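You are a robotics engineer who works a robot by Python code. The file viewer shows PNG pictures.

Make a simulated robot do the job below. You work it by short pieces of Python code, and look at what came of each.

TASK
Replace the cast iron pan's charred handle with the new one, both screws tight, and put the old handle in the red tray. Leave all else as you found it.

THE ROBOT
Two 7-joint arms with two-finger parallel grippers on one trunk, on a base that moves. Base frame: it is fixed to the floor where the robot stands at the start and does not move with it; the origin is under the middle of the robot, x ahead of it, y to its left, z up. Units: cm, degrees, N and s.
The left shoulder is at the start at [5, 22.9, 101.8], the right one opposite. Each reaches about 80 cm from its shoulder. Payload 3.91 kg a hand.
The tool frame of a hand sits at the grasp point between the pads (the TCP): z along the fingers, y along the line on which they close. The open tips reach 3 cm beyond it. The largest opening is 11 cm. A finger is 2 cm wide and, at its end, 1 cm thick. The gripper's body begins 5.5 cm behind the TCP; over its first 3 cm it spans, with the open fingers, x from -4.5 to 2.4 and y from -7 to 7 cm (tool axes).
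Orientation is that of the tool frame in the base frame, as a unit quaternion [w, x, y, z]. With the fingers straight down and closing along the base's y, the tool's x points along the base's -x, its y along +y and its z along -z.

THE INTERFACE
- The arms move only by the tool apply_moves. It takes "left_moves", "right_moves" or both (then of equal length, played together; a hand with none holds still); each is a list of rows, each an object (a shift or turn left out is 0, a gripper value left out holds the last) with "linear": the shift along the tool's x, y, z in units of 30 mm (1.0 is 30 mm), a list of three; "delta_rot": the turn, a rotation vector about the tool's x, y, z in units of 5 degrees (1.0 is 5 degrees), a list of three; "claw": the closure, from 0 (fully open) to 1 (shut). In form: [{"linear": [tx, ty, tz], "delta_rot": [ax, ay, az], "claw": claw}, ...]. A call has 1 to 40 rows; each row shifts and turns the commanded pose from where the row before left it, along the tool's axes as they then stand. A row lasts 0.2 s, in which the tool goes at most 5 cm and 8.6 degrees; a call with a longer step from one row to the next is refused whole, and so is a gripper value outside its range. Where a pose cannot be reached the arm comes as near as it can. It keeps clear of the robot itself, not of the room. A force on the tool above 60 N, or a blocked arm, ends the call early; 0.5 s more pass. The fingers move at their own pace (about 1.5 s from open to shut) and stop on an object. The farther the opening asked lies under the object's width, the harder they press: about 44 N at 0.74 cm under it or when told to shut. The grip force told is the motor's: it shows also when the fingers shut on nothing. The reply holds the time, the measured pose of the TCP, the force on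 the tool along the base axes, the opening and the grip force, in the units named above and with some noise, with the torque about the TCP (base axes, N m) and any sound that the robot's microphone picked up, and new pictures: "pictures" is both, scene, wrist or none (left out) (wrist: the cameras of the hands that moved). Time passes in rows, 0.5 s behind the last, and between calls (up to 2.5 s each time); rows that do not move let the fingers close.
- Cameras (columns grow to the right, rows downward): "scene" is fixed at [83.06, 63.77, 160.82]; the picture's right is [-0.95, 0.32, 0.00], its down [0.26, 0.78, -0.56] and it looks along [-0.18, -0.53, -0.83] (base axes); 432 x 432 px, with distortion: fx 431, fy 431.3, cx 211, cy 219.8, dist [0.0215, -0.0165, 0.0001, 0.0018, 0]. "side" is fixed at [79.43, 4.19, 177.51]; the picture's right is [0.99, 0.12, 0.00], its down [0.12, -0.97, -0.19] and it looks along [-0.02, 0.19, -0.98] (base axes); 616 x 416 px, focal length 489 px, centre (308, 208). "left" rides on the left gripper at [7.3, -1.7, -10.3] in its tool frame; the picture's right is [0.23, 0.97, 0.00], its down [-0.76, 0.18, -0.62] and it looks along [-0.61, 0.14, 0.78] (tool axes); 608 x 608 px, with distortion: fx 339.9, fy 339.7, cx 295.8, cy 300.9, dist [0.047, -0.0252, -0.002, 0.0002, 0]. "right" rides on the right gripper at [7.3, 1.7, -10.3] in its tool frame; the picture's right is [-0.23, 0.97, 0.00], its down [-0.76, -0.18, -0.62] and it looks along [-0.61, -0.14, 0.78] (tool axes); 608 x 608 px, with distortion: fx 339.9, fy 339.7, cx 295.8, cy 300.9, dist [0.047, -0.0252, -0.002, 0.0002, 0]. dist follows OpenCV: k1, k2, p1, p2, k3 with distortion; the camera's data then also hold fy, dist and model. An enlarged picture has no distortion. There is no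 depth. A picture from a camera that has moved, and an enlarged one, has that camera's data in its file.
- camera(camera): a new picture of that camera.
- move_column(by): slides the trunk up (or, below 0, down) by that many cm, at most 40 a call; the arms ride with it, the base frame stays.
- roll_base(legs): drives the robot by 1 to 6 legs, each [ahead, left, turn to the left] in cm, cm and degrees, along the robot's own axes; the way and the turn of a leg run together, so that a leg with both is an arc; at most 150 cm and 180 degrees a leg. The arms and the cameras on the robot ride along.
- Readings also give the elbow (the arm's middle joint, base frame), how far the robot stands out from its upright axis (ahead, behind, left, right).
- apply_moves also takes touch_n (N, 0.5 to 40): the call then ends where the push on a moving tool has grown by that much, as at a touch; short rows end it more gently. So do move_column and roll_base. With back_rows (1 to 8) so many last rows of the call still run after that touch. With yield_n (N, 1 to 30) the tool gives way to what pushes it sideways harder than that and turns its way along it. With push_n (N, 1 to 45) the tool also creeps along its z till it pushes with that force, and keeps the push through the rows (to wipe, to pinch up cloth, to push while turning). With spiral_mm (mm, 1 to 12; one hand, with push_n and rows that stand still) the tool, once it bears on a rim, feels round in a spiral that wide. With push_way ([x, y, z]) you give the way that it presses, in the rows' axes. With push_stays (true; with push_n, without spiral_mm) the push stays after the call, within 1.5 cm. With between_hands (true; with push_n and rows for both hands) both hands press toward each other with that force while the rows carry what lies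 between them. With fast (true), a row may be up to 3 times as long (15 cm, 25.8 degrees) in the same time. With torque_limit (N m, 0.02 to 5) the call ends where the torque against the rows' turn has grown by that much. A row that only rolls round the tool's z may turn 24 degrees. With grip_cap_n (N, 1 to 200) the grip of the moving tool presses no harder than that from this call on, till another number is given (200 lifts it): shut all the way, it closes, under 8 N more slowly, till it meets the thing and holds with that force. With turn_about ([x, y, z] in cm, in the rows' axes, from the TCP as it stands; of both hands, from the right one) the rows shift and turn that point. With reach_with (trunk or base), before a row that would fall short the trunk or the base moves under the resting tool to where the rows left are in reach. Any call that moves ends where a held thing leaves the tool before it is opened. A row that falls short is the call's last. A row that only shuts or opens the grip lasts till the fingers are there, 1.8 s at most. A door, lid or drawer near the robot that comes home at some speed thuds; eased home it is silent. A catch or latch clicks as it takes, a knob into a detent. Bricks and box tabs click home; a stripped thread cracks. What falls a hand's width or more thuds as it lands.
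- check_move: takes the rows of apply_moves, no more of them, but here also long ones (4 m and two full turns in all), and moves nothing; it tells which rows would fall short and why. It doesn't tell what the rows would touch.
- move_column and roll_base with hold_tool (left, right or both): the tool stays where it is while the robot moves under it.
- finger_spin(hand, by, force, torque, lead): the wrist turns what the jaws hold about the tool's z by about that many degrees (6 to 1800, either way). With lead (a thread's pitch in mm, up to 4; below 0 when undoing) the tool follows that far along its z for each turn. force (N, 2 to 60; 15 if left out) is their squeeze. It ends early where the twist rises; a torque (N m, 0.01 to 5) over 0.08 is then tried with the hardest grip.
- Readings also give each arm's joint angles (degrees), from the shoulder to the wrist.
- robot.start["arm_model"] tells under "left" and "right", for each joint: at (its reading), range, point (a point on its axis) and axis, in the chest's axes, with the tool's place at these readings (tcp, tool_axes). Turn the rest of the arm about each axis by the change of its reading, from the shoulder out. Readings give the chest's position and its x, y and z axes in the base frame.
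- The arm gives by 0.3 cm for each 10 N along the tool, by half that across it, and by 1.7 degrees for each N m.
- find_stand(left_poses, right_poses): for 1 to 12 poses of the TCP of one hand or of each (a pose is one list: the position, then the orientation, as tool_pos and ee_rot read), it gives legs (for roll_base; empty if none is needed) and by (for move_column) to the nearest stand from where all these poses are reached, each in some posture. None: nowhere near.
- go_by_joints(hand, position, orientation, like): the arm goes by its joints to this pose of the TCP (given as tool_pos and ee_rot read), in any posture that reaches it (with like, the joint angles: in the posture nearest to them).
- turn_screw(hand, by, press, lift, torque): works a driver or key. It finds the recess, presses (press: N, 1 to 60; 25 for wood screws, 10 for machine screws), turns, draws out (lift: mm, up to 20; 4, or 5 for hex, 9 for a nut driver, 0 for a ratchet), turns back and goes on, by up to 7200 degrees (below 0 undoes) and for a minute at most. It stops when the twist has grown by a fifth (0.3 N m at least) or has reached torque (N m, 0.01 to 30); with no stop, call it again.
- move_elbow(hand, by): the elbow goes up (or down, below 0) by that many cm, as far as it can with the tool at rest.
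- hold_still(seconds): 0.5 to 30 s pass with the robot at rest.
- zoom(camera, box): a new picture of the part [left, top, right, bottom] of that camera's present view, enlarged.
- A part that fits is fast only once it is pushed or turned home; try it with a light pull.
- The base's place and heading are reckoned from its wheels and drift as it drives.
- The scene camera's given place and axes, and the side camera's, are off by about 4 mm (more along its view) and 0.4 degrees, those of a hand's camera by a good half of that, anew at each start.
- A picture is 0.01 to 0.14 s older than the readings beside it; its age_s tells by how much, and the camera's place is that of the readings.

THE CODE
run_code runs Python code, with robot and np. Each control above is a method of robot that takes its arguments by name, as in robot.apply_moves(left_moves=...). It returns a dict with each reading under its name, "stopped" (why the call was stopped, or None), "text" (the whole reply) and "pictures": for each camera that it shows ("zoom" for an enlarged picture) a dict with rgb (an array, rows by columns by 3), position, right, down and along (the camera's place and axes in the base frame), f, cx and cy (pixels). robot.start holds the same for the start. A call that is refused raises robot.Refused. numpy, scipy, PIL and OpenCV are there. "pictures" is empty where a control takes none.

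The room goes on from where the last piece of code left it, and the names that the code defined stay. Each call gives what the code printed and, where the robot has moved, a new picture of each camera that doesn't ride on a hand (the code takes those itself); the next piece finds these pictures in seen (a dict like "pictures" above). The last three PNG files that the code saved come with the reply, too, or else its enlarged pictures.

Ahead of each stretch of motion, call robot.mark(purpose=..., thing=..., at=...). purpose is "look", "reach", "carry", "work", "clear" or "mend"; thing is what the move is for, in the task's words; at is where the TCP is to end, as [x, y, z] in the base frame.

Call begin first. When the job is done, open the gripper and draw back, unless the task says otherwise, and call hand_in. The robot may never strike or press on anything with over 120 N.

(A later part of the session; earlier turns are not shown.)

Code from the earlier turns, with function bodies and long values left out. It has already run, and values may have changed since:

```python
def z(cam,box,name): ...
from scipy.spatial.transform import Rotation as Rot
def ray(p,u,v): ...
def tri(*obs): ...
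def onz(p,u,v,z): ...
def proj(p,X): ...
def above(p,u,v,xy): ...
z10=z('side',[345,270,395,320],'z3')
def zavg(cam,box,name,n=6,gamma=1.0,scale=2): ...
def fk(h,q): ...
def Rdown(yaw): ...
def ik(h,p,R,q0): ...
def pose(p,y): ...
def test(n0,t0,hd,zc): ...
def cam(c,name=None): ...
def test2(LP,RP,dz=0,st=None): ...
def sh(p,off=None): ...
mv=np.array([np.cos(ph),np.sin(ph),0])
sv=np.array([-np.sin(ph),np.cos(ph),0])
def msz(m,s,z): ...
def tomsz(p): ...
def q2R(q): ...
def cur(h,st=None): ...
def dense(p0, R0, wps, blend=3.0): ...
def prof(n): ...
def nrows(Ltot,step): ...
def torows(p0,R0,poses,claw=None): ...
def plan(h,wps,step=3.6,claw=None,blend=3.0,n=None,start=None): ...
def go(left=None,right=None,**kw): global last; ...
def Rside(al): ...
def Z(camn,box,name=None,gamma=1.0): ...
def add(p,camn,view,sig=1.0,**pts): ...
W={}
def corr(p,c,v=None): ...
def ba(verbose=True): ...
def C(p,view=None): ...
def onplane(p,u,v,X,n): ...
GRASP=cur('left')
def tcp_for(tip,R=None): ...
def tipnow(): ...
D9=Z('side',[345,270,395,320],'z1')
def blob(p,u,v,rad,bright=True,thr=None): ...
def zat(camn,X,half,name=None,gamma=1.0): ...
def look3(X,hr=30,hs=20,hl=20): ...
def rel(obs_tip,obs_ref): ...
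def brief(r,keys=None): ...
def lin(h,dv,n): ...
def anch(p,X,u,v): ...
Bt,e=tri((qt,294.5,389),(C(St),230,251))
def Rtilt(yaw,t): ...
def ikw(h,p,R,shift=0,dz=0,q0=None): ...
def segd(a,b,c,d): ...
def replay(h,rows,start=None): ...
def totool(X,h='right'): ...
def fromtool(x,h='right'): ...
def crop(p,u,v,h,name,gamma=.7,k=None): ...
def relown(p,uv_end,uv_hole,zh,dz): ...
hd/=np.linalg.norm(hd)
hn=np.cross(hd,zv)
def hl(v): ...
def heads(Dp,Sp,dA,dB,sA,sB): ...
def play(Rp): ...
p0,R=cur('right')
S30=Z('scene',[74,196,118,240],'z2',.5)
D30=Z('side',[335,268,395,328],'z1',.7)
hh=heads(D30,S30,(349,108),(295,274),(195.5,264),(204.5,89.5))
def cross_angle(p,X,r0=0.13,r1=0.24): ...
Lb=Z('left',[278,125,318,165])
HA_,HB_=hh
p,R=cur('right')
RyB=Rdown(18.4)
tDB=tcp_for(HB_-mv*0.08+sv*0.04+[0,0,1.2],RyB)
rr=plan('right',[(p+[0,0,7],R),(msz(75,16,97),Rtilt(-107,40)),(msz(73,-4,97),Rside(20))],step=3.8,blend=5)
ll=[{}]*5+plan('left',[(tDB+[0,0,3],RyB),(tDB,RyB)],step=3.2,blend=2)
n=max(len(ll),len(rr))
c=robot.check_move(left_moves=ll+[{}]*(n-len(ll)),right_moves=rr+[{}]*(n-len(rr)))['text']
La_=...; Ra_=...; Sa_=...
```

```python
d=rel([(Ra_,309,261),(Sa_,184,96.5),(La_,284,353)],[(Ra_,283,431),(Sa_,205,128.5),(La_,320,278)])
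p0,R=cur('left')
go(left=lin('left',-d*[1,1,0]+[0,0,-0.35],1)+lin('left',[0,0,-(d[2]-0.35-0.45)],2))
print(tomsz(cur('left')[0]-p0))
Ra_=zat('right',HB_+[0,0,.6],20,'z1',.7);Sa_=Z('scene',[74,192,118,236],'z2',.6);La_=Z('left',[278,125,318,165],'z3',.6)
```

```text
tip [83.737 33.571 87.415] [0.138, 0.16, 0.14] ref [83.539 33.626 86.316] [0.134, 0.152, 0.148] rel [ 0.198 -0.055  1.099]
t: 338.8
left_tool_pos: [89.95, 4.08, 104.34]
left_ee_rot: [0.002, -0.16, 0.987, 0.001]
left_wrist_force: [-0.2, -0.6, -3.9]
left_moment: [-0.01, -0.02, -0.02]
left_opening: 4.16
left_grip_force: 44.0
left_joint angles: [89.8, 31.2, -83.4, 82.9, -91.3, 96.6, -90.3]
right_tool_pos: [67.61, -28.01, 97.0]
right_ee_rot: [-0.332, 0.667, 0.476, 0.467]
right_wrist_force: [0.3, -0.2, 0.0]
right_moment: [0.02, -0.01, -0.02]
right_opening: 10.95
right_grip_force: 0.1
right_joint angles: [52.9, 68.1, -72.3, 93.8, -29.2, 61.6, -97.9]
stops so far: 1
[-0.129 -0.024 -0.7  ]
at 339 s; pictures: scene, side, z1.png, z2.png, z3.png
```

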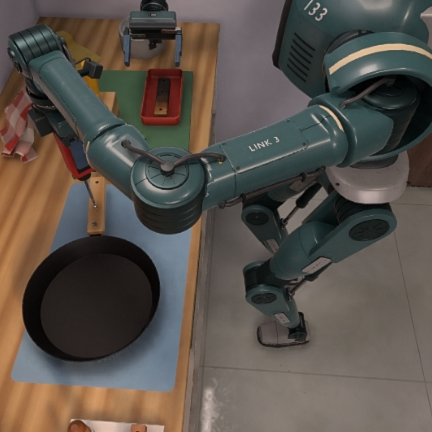

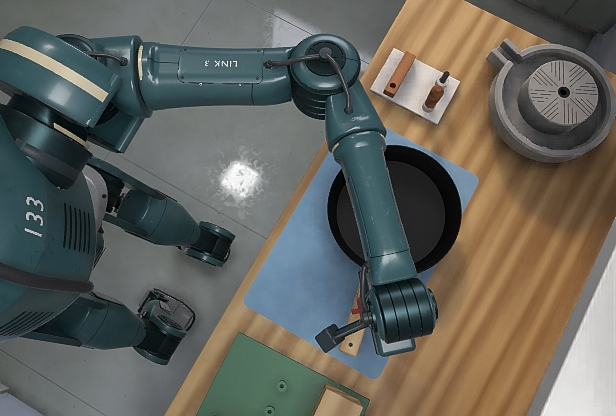

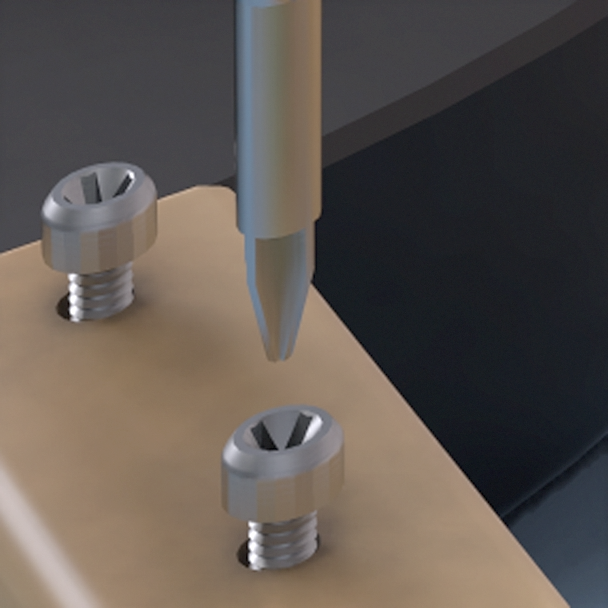

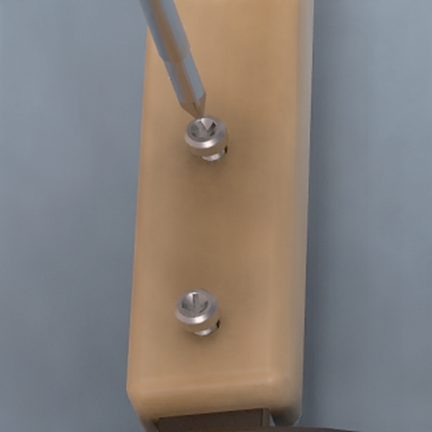

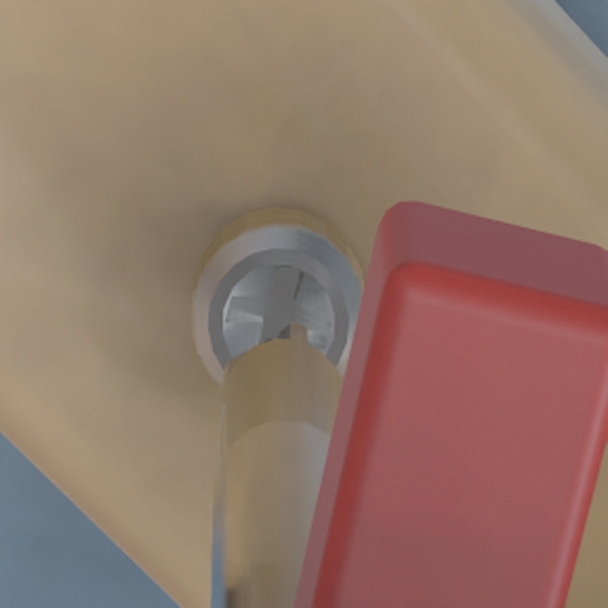

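```python
robot.mark(purpose='work',thing='outer handle screw',at=[float(x) for x in cur('left')[0]-[0,0,1.2]])
go(left=lin('left',[0,0,-0.5],2)+lin('left',[0,0,-0.5],6),touch_n=3)
print(tomsz(tipnow()-HB_))
Ra_=zat('right',HB_+[0,0,.6],20,'z3',.7)
if tipnow()[2]-HB_[2]<-0.15:
    go(left=[{'delta_rot':[0,0,0.02]}]*25,push_n=13,torque_limit=0.6)
    print(tomsz(tipnow()-HB_))
Ra_=zat('right',HB_+[0,0,.6],20,'z1',.7);Sa_=Z('scene',[74,192,118,236],'z2',.6)
```

```text
t: 341.1
left_tool_pos: [90.08, 4.05, 103.61]
left_ee_rot: [0.0, -0.161, 0.987, 0.003]
left_wrist_force: [-0.6, -0.8, -2.7]
left_moment: [-0.02, 0.02, 0.0]
left_opening: 4.16
left_grip_force: 44.1
left_joint angles: [89.0, 31.1, -83.6, 82.2, -91.5, 96.0, -90.8]
right_tool_pos: [67.6, -28.01, 96.99]
right_ee_rot: [-0.332, 0.667, 0.476, 0.467]
right_wrist_force: [-0.2, -0.3, 0.7]
right_moment: [0.03, 0.0, -0.03]
right_opening: 10.95
right_grip_force: 0.0
right_joint angles: [52.9, 68.1, -72.3, 93.8, -29.2, 61.6, -97.9]
stops so far: 1
stopped in row 8 (left hand): the force on the tool changed by as much as was asked; the commanded pose now lies on the row's line, as far along as the tool got
[-0.058  0.107 -0.236]
t: 346.4
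left_tool_pos: [90.07, 4.23, 103.13]
left_ee_rot: [-0.002, -0.156, 0.988, 0.001]
left_wrist_force: [0.5, 0.0, -2.3]
left_moment: [0.02, 0.04, 0.21]
left_opening: 4.16
left_grip_force: 43.9
left_joint angles: [88.6, 31.3, -83.6, 82.3, -91.7, 95.5, -91.5]
right_tool_pos: [67.6, -28.01, 97.01]
right_ee_rot: [-0.332, 0.667, 0.476, 0.467]
right_wrist_force: [-1.0, 0.0, -0.9]
right_moment: [0.0, 0.02, 0.03]
right_opening: 10.95
right_grip_force: 0.1
right_joint angles: [52.9, 68.1, -72.3, 93.8, -29.2, 61.6, -97.9]
heard: click
stops so far: 1
stopped in row 24 (left hand): the torque grew by the amount asked; the commanded pose is now the measured one
[-0.153  0.181 -0.717]
at 346 s; pictures: scene, side, z3.png, z1.png, z2.png
```

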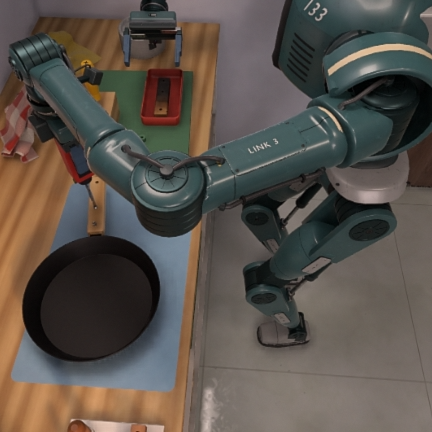

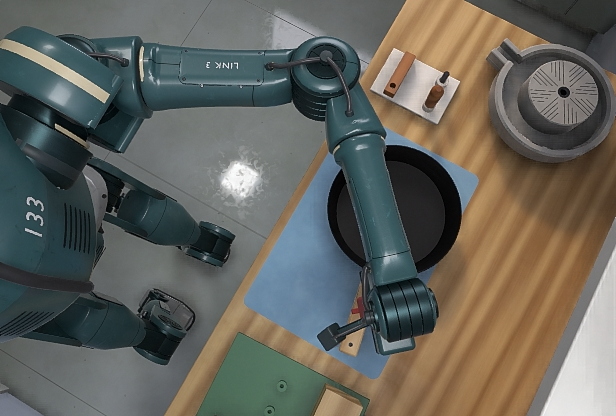

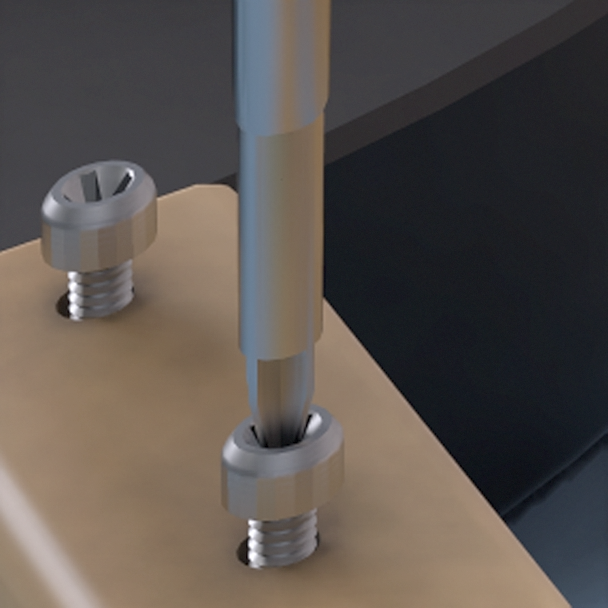

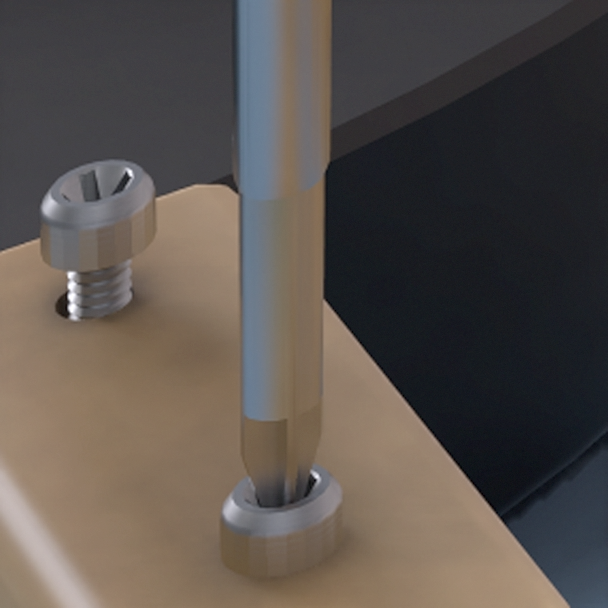

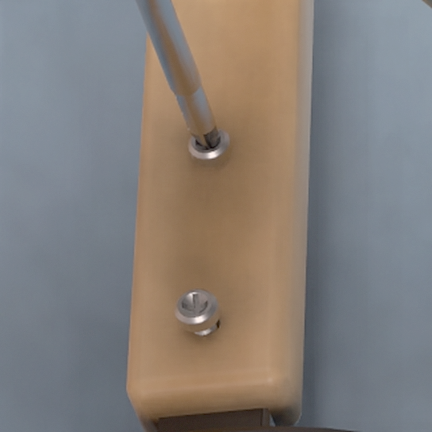

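```python
Lb0=Z('left',[278,125,318,165]);crop(Lb0,283,350,110,'z1',.6)
go(left=[{'delta_rot':[0,0,0.02]}]*12,push_n=13,torque_limit=0.6)
print(tomsz(tipnow()-HB_))
Lb1=Z('left',[278,125,318,165]);crop(Lb1,283,350,110,'z2',.6)
Ra_=zat('right',HB_+[0,0,.6],20,'z3',.7)
```

```text
t: 349.8
left_tool_pos: [90.03, 4.24, 103.12]
left_ee_rot: [-0.001, -0.151, 0.988, 0.0]
left_wrist_force: [-0.3, 0.9, 10.9]
left_moment: [0.13, 0.16, 0.48]
left_opening: 4.16
left_grip_force: 44.0
left_joint angles: [88.5, 31.3, -83.6, 82.3, -91.9, 95.4, -92.1]
right_tool_pos: [67.54, -27.87, 96.97]
right_ee_rot: [-0.332, 0.667, 0.476, 0.467]
right_wrist_force: [0.2, -0.3, -1.0]
right_moment: [0.02, 0.01, 0.0]
right_opening: 10.95
right_grip_force: 0.0
right_joint angles: [52.9, 68.1, -72.3, 93.8, -29.2, 61.6, -97.9]
heard: click
stops so far: 1
[-0.146  0.165 -0.727]
at 350 s; pictures: scene, side, z1.png, z2.png, z3.png
```

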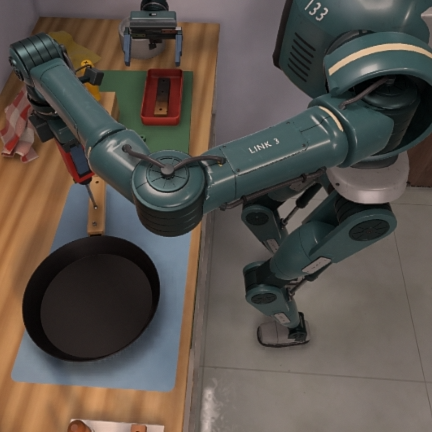

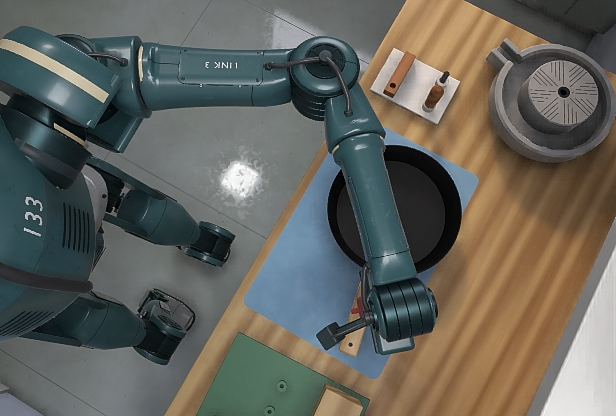

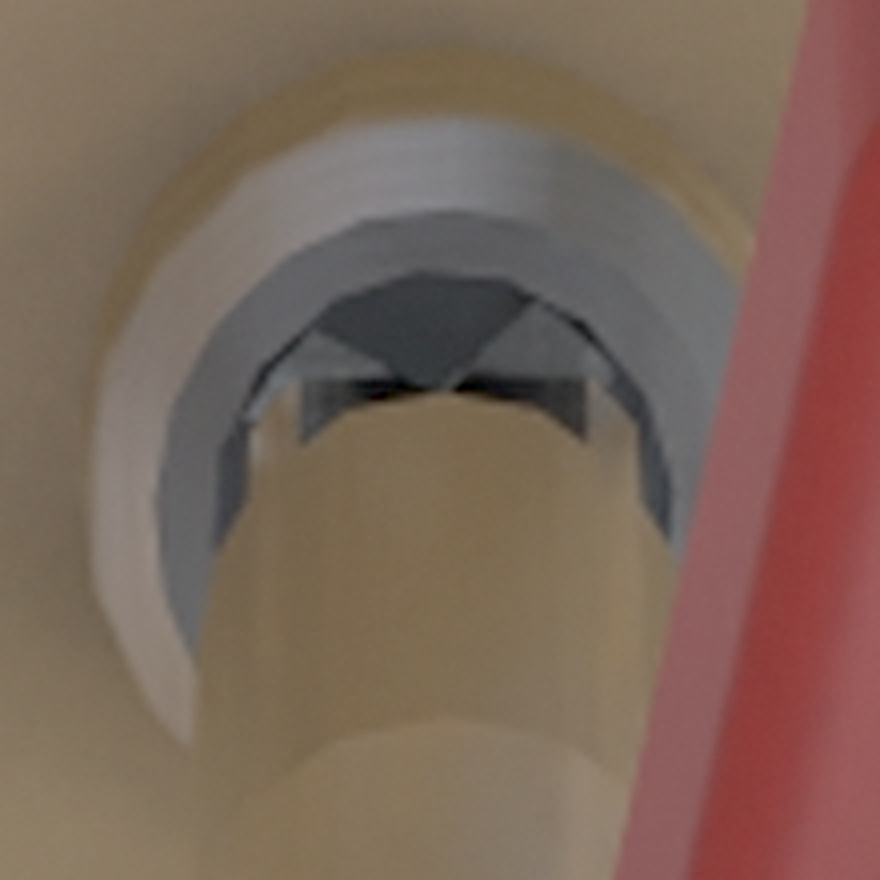

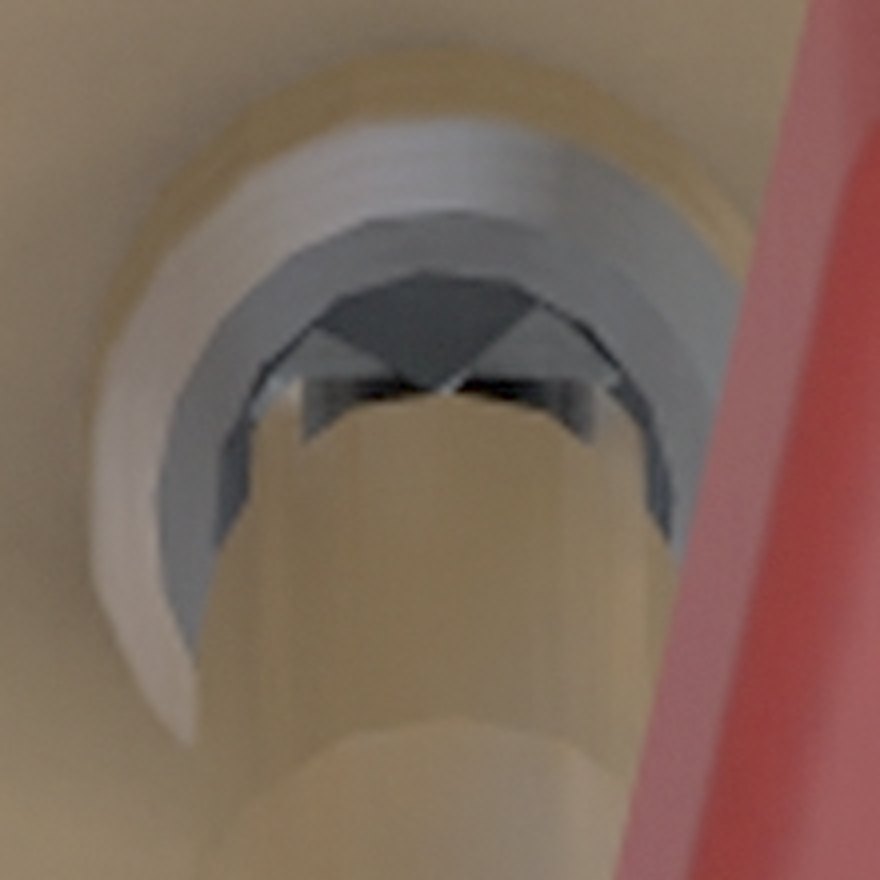

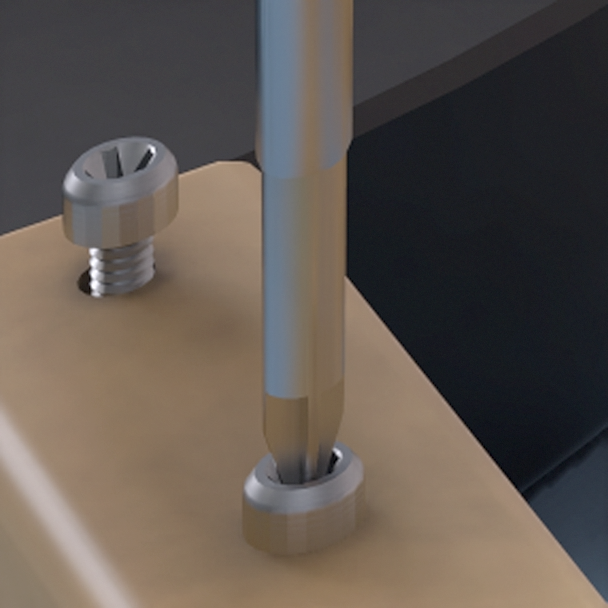

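```python
for P_ in (z10,D9):
    uv=blob(P_,250,313,32);print('old B cross',cross_angle(C(P_),onz(C(P_),*uv,86.01)))
p,R=cur('left');st=(p+R[:,2]*0.4,R)
RyA=Rdown(18.8);tDA=tcp_for(HA_-mv*0.06+sv*0.09+[0,0,0.8],RyA)
robot.mark(purpose='reach',thing='inner handle screw',at=[float(x) for x in tDA])
go(left=plan('left',[(p+[0,0,2.3],R),(tDA+[0,0,0.8],RyA),(tDA,RyA)],step=1.2,blend=0.8,start=st))
print(tomsz(tipnow()-HA_))
Ra_=zat('right',HB_+[0,0,1.2],20,'z1',.7);Sa_=Z('scene',[74,192,118,236],'z2',.6);La_=Z('left',[278,125,318,165],'z3',.6)
```

```text
old B cross (np.float64(-11.472489127107634), np.float64(29.763048650772753))
old B cross (np.float64(-19.994109509685583), np.float64(31.2411627869239))
t: 352.1
left_tool_pos: [91.41, 8.61, 104.4]
left_ee_rot: [0.0, -0.154, 0.988, 0.003]
left_wrist_force: [0.0, -0.3, -3.4]
left_moment: [-0.02, 0.02, 0.0]
left_opening: 4.16
left_grip_force: 43.5
left_joint angles: [89.4, 37.5, -82.7, 84.6, -91.1, 97.2, -95.7]
right_tool_pos: [67.69, -27.86, 97.09]
right_ee_rot: [-0.333, 0.667, 0.476, 0.466]
right_wrist_force: [-0.3, 0.2, 0.6]
right_moment: [0.0, 0.0, 0.03]
right_opening: 10.95
right_grip_force: 0.1
right_joint angles: [52.8, 68.1, -72.3, 93.8, -29.2, 61.6, -97.9]
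stops so far: 1
[0.243 0.28  0.554]
at 352 s; pictures: scene, side, z1.png, z2.png, z3.png
```

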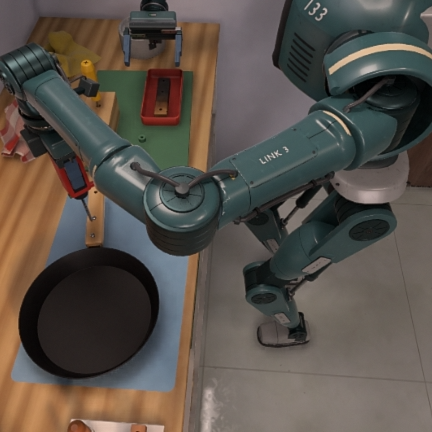

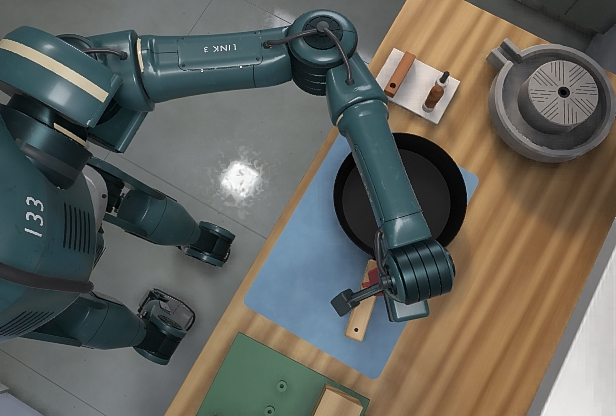

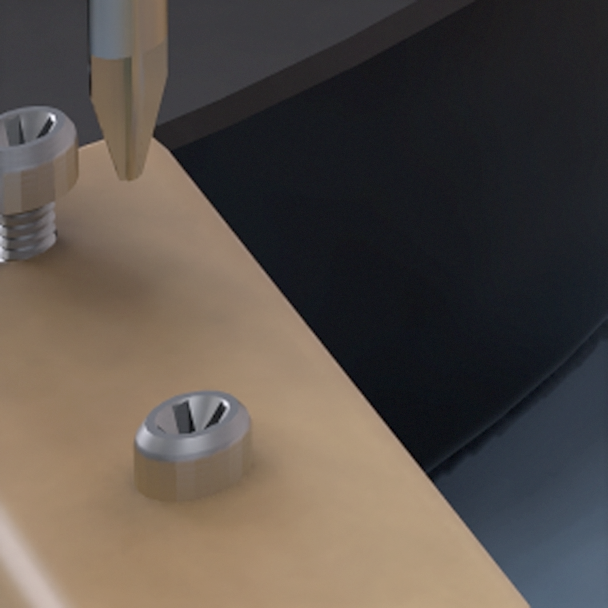

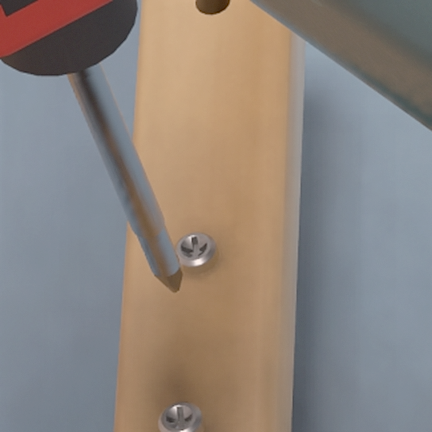

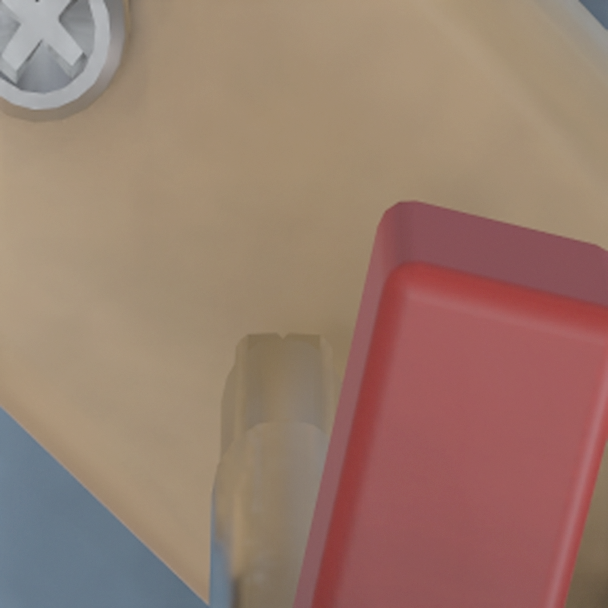

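```python
Xg=HA_+hd*2.8
Ra_=zat('right',Xg-hd*2.0+[0,0,0.0],22,'z1',.7);Sa_=Z('scene',[72,202,116,246],'z2',.6);La_=Z('left',[268,110,358,200],'z3',.6)
```

```text
at 352 s; pictures: z1.png, z2.png, z3.png
```

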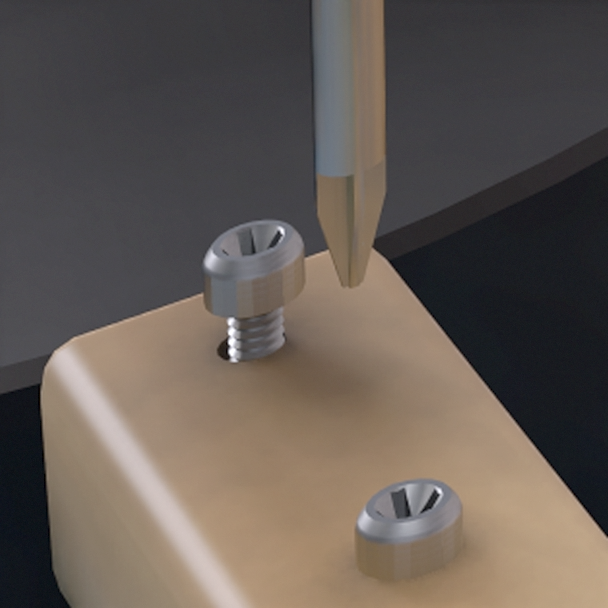

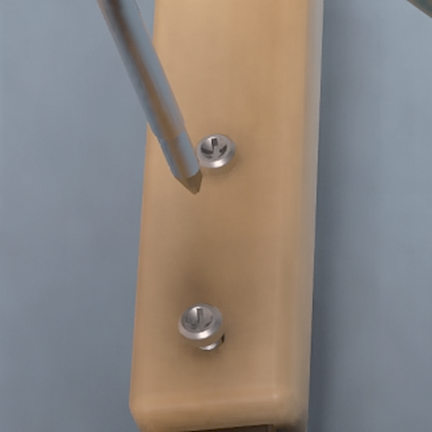

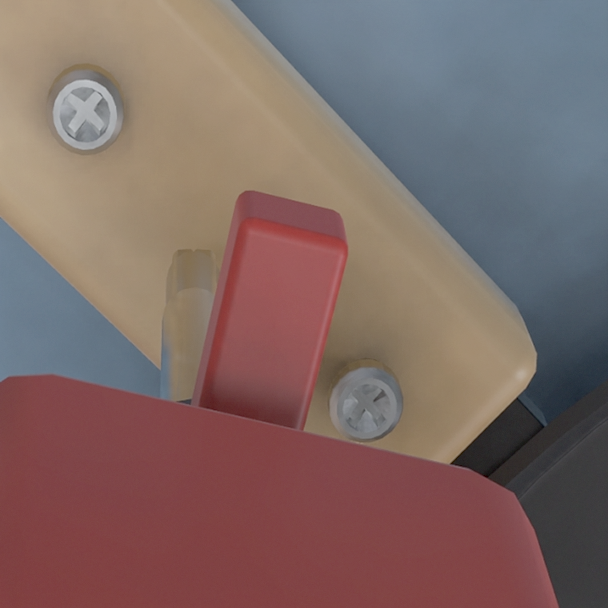

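```python
d=rel([(Ra_,350,286),(Sa_,196,192),(La_,193,259)],[(Ra_,255,241),(Sa_,199.5,318),(La_,366,406)])
dB=rel([(Ra_,255,241),(Sa_,199.5,318),(La_,366,406)],[(Ra_,411,502),(Sa_,214,148),(La_,85,115)])
HA2=onz(C(Sa_),199.5,318,HA_[2]);print('pan shift',tomsz(HA2-HA_))
p0,R=cur('left');tg=p0-d+[0,0,0.5]
robot.mark(purpose='mend',thing='inner handle screw',at=[float(x) for x in tg])
go(left=plan('left',[(tg+[0,0,0.45],R),(tg,R)],step=0.8,blend=0.3))
print(tomsz(cur('left')[0]-tg))
Ra_=zat('right',HA2+[0,0,.3],20,'z1',.7);Sa_=Z('scene',[72,210,116,254],'z2',.6);La_=Z('left',[278,125,318,165],'z3',.6)
```

```text
tip [83.284 38.24  86.862] [0.13, 0.147, 0.129] ref [82.888 41.011 86.288] [0.124, 0.143, 0.142] rel [ 0.396 -2.771  0.574]
tip [82.888 41.011 86.288] [0.124, 0.143, 0.142] ref [83.42  36.444 85.874] [0.115, 0.152, 0.143] rel [-0.532  4.567  0.414]
pan shift [-0.126  2.829  0.   ]
t: 354.1
left_tool_pos: [91.92, 11.23, 104.29]
left_ee_rot: [0.0, -0.154, 0.988, 0.002]
left_wrist_force: [-0.1, -0.3, -3.4]
left_moment: [0.03, -0.02, -0.03]
left_opening: 4.16
left_grip_force: 43.7
left_joint angles: [89.1, 41.5, -82.4, 86.1, -91.2, 97.2, -98.1]
right_tool_pos: [67.68, -27.86, 97.1]
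right_ee_rot: [-0.333, 0.667, 0.476, 0.466]
right_wrist_force: [0.5, -0.1, -0.3]
right_moment: [-0.01, 0.01, -0.01]
right_opening: 10.95
right_grip_force: 0.0
right_joint angles: [52.9, 68.1, -72.3, 93.8, -29.2, 61.6, -97.9]
stops so far: 1
[ 0.016 -0.129 -0.036]
at 354 s; pictures: scene, side, z1.png, z2.png, z3.png
```

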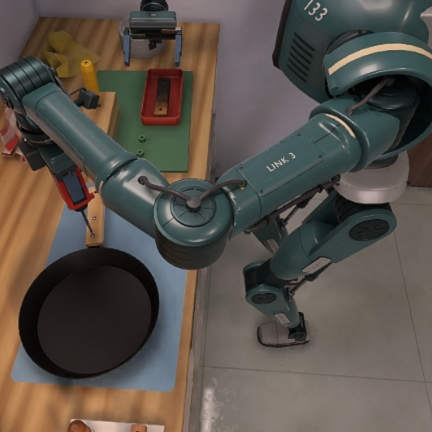

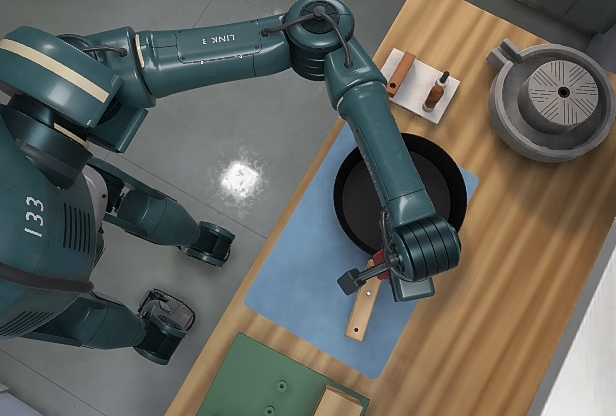

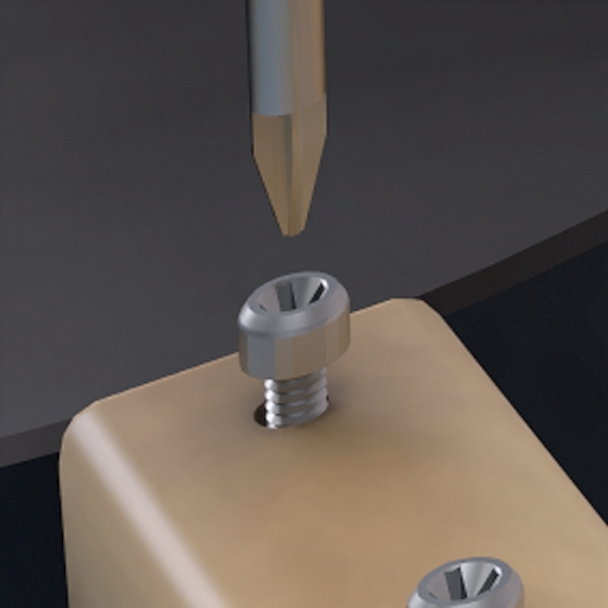

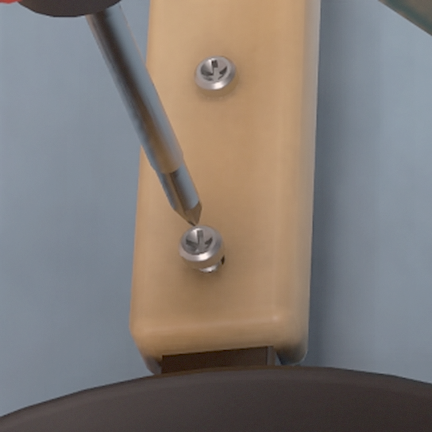

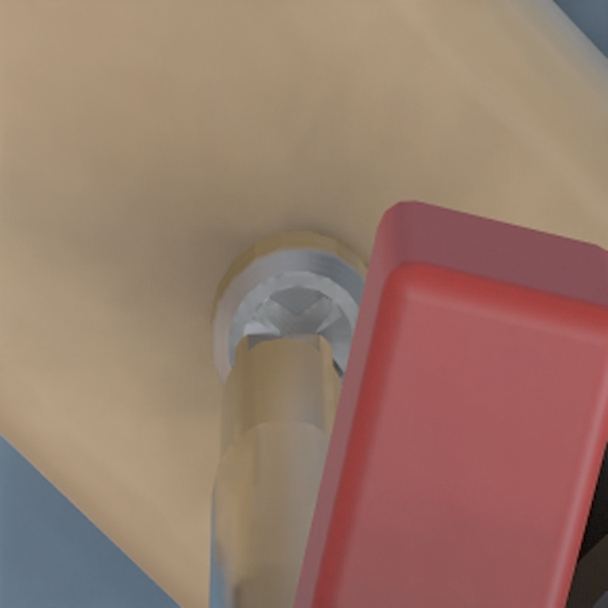

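```python
d=rel([(Ra_,292,234),(Sa_,194.5,224),(La_,283,353)],[(Ra_,295,293),(Sa_,200,240),(La_,295,340)])
robot.mark(purpose='work',thing='inner handle screw',at=[float(x) for x in cur('left')[0]-[0,0,1.2]])
z0=tipnow()[2]-d[2]
go(left=lin('left',-d*[.8,.8,0]+[0,0,-0.4],2)+lin('left',[0,0,-0.65],8),touch_n=3)
print(tipnow()[2]-z0)
Ra_=zat('right',HA2+[0,0,.3],20,'z3',.7)
if tipnow()[2]-z0<-0.15:
    go(left=[{'delta_rot':[0,0,0.02]}]*40,push_n=13,torque_limit=0.6)
    print(tipnow()[2]-z0)
Ra_=zat('right',HA2+[0,0,.3],20,'z1',.7);Sa_=Z('scene',[72,210,116,254],'z2',.6)
```

```text
tip [82.895 40.919 86.75 ] [0.131, 0.151, 0.129] ref [82.89  41.011 86.289] [0.111, 0.134, 0.126] rel [ 0.004 -0.092  0.461]
t: 356.7
left_tool_pos: [91.93, 11.41, 103.59]
left_ee_rot: [0.0, -0.154, 0.988, 0.002]
left_wrist_force: [0.8, -0.6, -2.2]
left_moment: [-0.07, -0.07, -0.02]
left_opening: 4.16
left_grip_force: 44.6
left_joint angles: [88.3, 41.8, -82.6, 86.4, -91.7, 96.4, -98.2]
right_tool_pos: [67.67, -27.86, 97.09]
right_ee_rot: [-0.333, 0.667, 0.476, 0.466]
right_wrist_force: [0.3, -0.3, 0.1]
right_moment: [0.01, 0.0, -0.04]
right_opening: 10.95
right_grip_force: 0.0
right_joint angles: [52.9, 68.1, -72.3, 93.8, -29.2, 61.6, -97.9]
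stops so far: 1
stopped in row 10 (left hand): the force on the tool changed by as much as was asked; the commanded pose now lies on the row's line, as far along as the tool got
-0.2393435315986494
t: 361.9
left_tool_pos: [91.87, 11.43, 103.23]
left_ee_rot: [-0.001, -0.152, 0.988, -0.001]
left_wrist_force: [1.0, -0.6, -0.6]
left_moment: [0.04, -0.01, 0.17]
left_opening: 4.16
left_grip_force: 43.6
left_joint angles: [87.8, 42.1, -82.6, 86.8, -92.0, 95.8, -98.4]
right_tool_pos: [67.67, -27.86, 97.11]
right_ee_rot: [-0.333, 0.667, 0.476, 0.466]
right_wrist_force: [1.0, 1.0, 0.2]
right_moment: [0.03, 0.02, 0.01]
right_opening: 10.95
right_grip_force: 0.0
right_joint angles: [52.9, 68.1, -72.3, 93.8, -29.2, 61.6, -97.9]
heard: click
stops so far: 1
stopped in row 23 (left hand): the torque grew by the amount asked; the commanded pose is now the measured one
-0.6002826691063632
at 362 s; pictures: scene, side, z3.png, z1.png, z2.png
```

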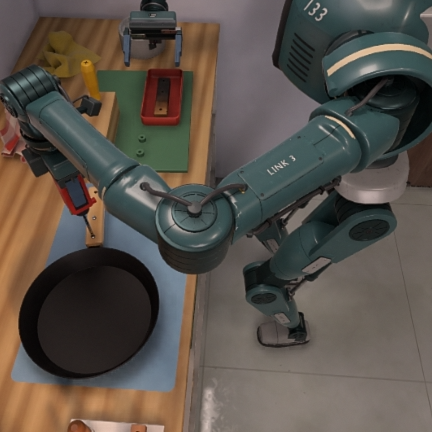

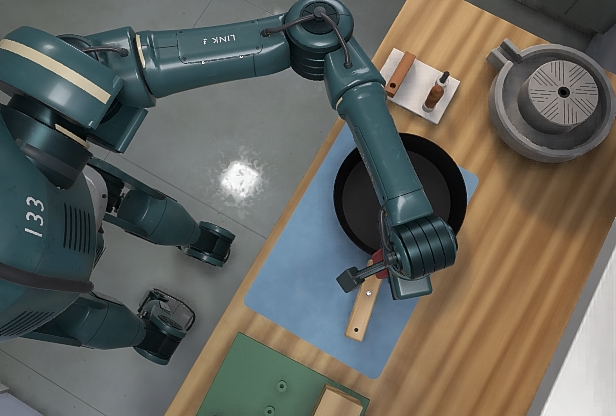

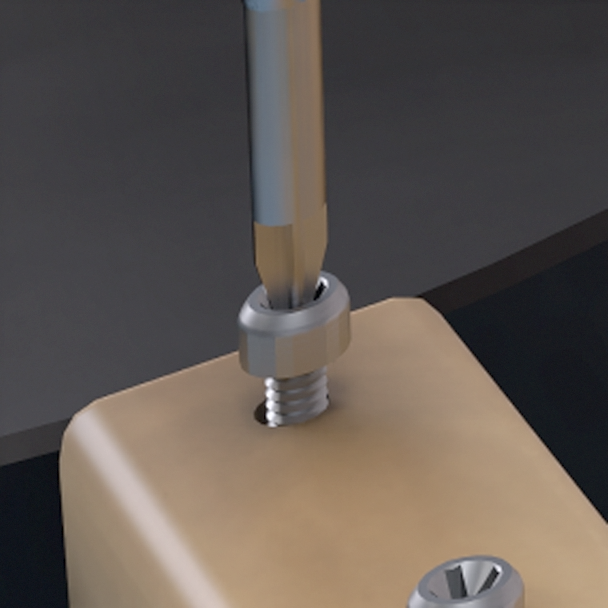

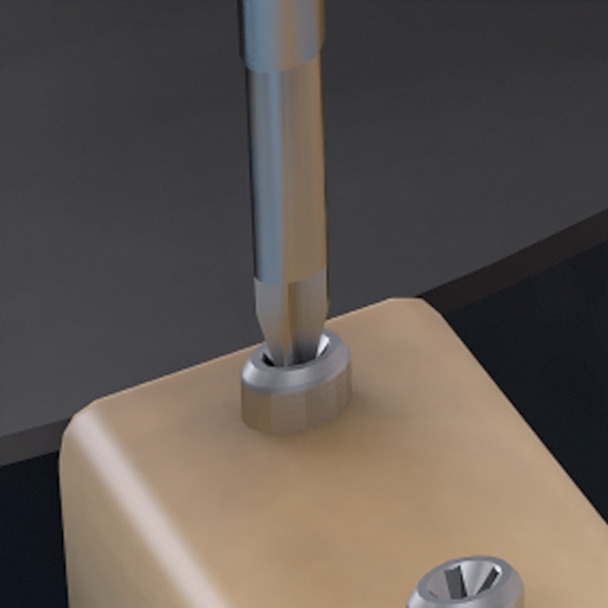

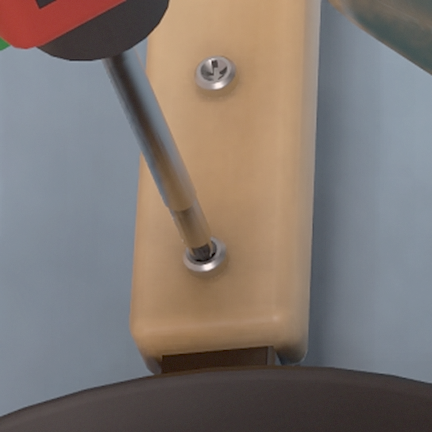

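```python
robot.mark(purpose='clear',thing='inner handle screw',at=[float(x) for x in cur('left')[0]+[0,0,2.2]])
rows=lin('left',[0,0,0.05],1)+lin('left',[0,0,0.45],3)+lin('left',[0,0,1.7],4)
rows[0]['delta_rot']=[0,0,-0.25]
go(left=rows,touch_n=9)
Ra_=zat('right',HA2-hd*2+[0,0,.3],28,'z1',.7);Sa_=Z('scene',[72,210,116,254],'z2',.6);La_=Z('left',[278,125,318,165],'z3',.6)
p,R=cur('left')
ll=plan('left',[(p*[1,1,0]+[0,0,109]-sv*4,Rdown(12)),(GRASP[0]+[0,0,10],GRASP[1]),(GRASP[0]+[0,0,7.4],GRASP[1])],step=3.2,blend=2.5)
print(len(ll),robot.check_move(left_moves=ll)['text'])
```

```text
t: 363.9
left_tool_pos: [91.84, 11.36, 105.33]
left_ee_rot: [0.001, -0.159, 0.987, -0.001]
left_wrist_force: [0.4, 0.6, -2.6]
left_moment: [0.01, -0.03, -0.01]
left_opening: 4.16
left_grip_force: 44.2
left_joint angles: [89.8, 41.7, -81.6, 86.0, -90.7, 98.2, -97.9]
right_tool_pos: [67.68, -27.86, 97.1]
right_ee_rot: [-0.333, 0.667, 0.476, 0.466]
right_wrist_force: [-0.4, -0.3, -1.0]
right_moment: [0.03, -0.01, 0.02]
right_opening: 10.95
right_grip_force: 0.0
right_joint angles: [52.9, 68.1, -72.3, 93.8, -29.2, 61.6, -97.9]
stops so far: 1
14 every row is in reach
at 364 s; pictures: scene, side, z1.png, z2.png, z3.png
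```

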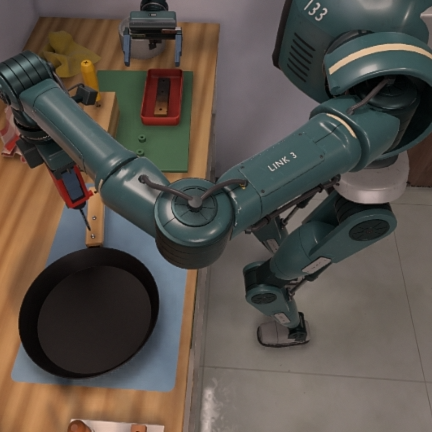

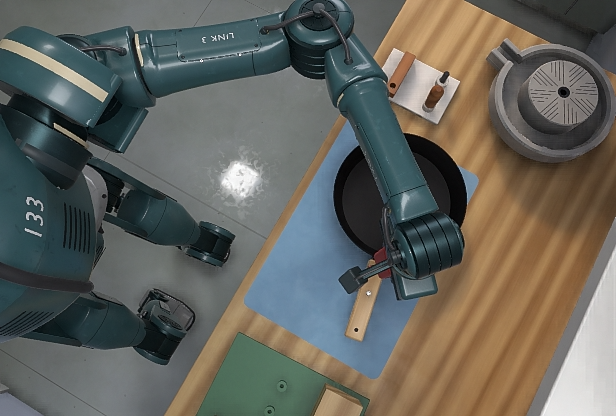

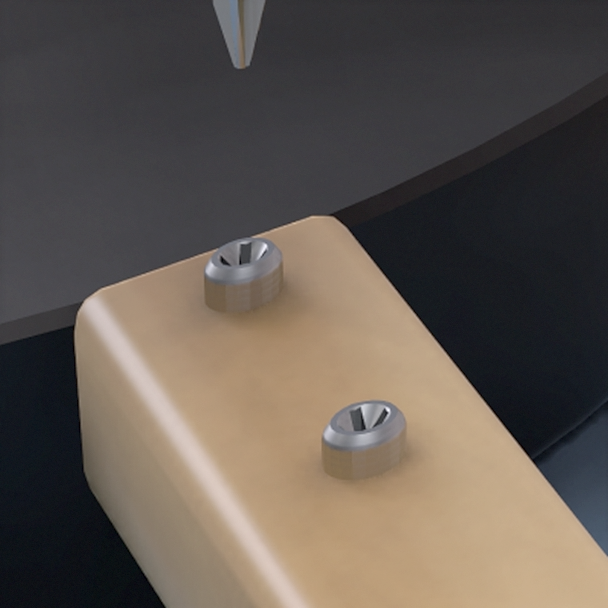

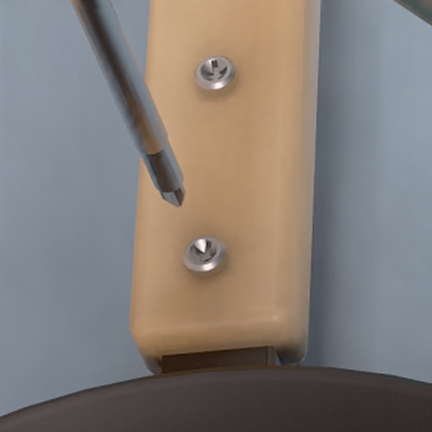

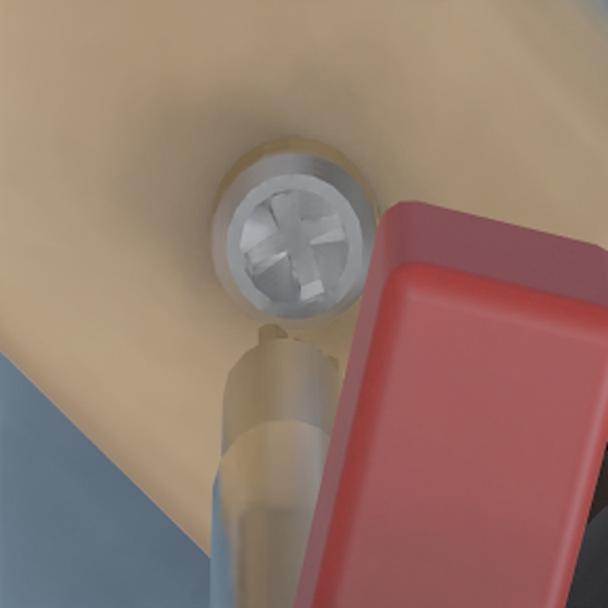

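```python
robot.mark(purpose='carry',thing='electric screwdriver',at=[float(x) for x in GRASP[0]])
go(left=ll);print(tomsz(tipnow()-W['hE']))
Ra_=zat('right',W['hE']+[0,0,.6],25,'z1',.7);Sa_=zat('scene',W['hE']+[0,0,.6],14,'z2',.7);La_=Z('left',[278,125,318,165],'z3',.6)
```

```text
t: 367.2
left_tool_pos: [86.36, -16.35, 106.49]
left_ee_rot: [0.004, 0.164, 0.986, -0.001]
left_wrist_force: [0.5, -1.2, -3.8]
left_moment: [0.0, -0.01, -0.03]
left_opening: 4.16
left_grip_force: 43.5
left_joint angles: [93.8, -8.7, -83.7, 41.0, -92.2, 96.3, -129.3]
right_tool_pos: [67.68, -27.87, 97.1]
right_ee_rot: [-0.333, 0.667, 0.476, 0.466]
right_wrist_force: [0.6, 1.6, 0.4]
right_moment: [-0.04, -0.03, -0.03]
right_opening: 10.95
right_grip_force: 0.0
right_joint angles: [52.9, 68.1, -72.3, 93.8, -29.2, 61.6, -97.9]
stops so far: 1
[-0.014  0.363  0.918]
at 367 s; pictures: scene, side, z1.png, z2.png, z3.png
```

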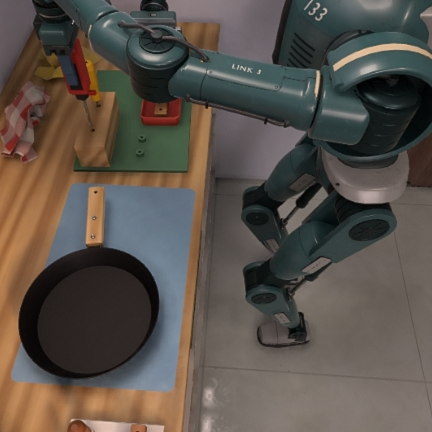

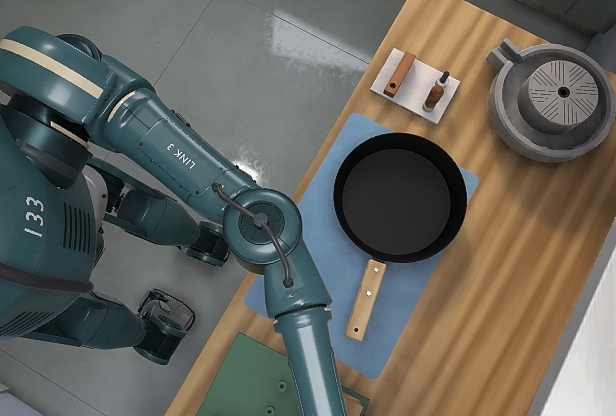

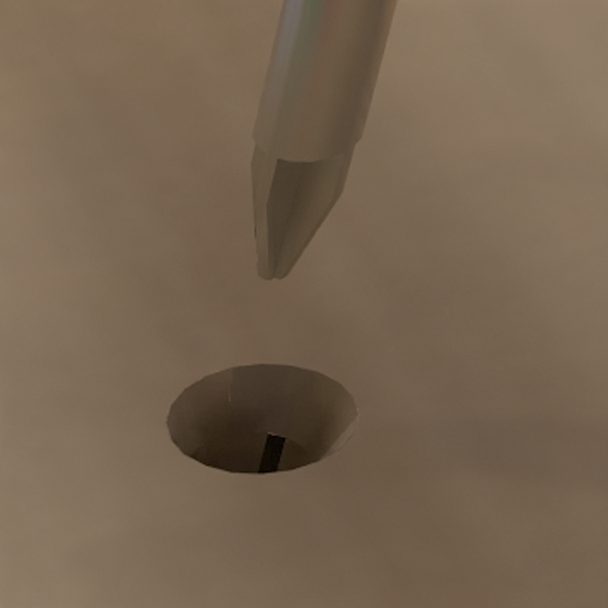

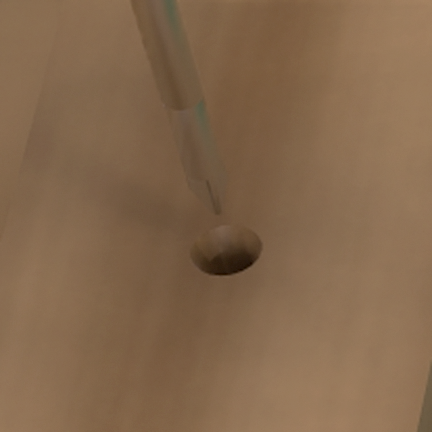

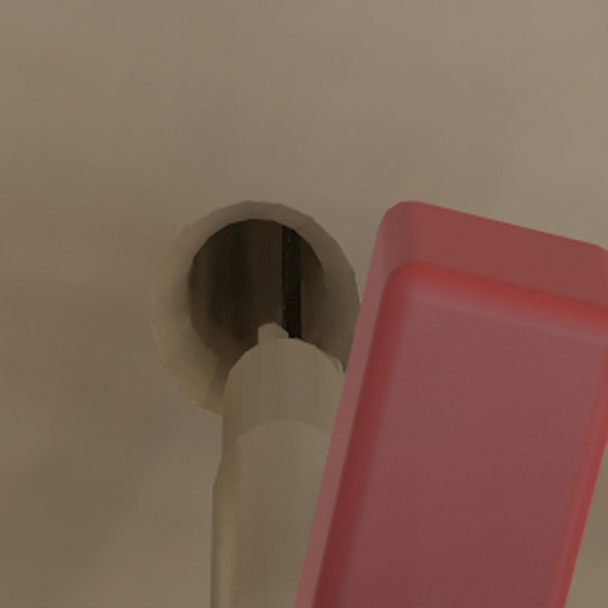

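```python
d=rel([(Ra_,272,276),(Sa_,218,212),(La_,283,353)],[(Ra_,262,419),(Sa_,226.5,250),(La_,255,310)])
p,R=cur('left');Rv=Rot.from_rotvec(-sv*np.radians(0.3)).as_matrix()@Rdown(-18.9)
tp=tipnow()-d*[1,1,0]
a_=tcp_for(tp-[0,0,0.6],Rv);b_=a_.copy();b_[2]=99.7
rows=plan('left',[(a_,Rv),(b_,Rv)],step=0.5,blend=.2)+lin('left',[0,0,-0.75],6)
go(left=rows,touch_n=7)
print(tomsz(cur('left')[0]-GRASP[0]))
Ra_=zat('right',W['hE']+[0,0,2],65,'z1',.8)
```

```text
tip [86.916 13.055 88.968] [0.136, 0.138, 0.158] ref [87.008 12.92  88.045] [0.133, 0.14, 0.161] rel [-0.093  0.134  0.923]
t: 371.9
left_tool_pos: [86.42, -16.53, 99.25]
left_ee_rot: [0.004, 0.164, 0.986, -0.001]
left_wrist_force: [-0.6, 0.0, 0.6]
left_moment: [0.06, 0.1, 0.03]
left_opening: 4.16
left_grip_force: 44.2
left_joint angles: [86.9, -8.8, -87.0, 41.0, -94.9, 89.7, -129.4]
right_tool_pos: [67.67, -27.86, 97.1]
right_ee_rot: [-0.333, 0.667, 0.476, 0.466]
right_wrist_force: [0.6, 0.1, 1.5]
right_moment: [0.01, -0.01, 0.0]
right_opening: 10.95
right_grip_force: 0.1
right_joint angles: [52.9, 68.1, -72.3, 93.8, -29.2, 61.6, -97.9]
stops so far: 1
[0.186 0.012 0.09 ]
at 372 s; pictures: scene, side, z1.png
```

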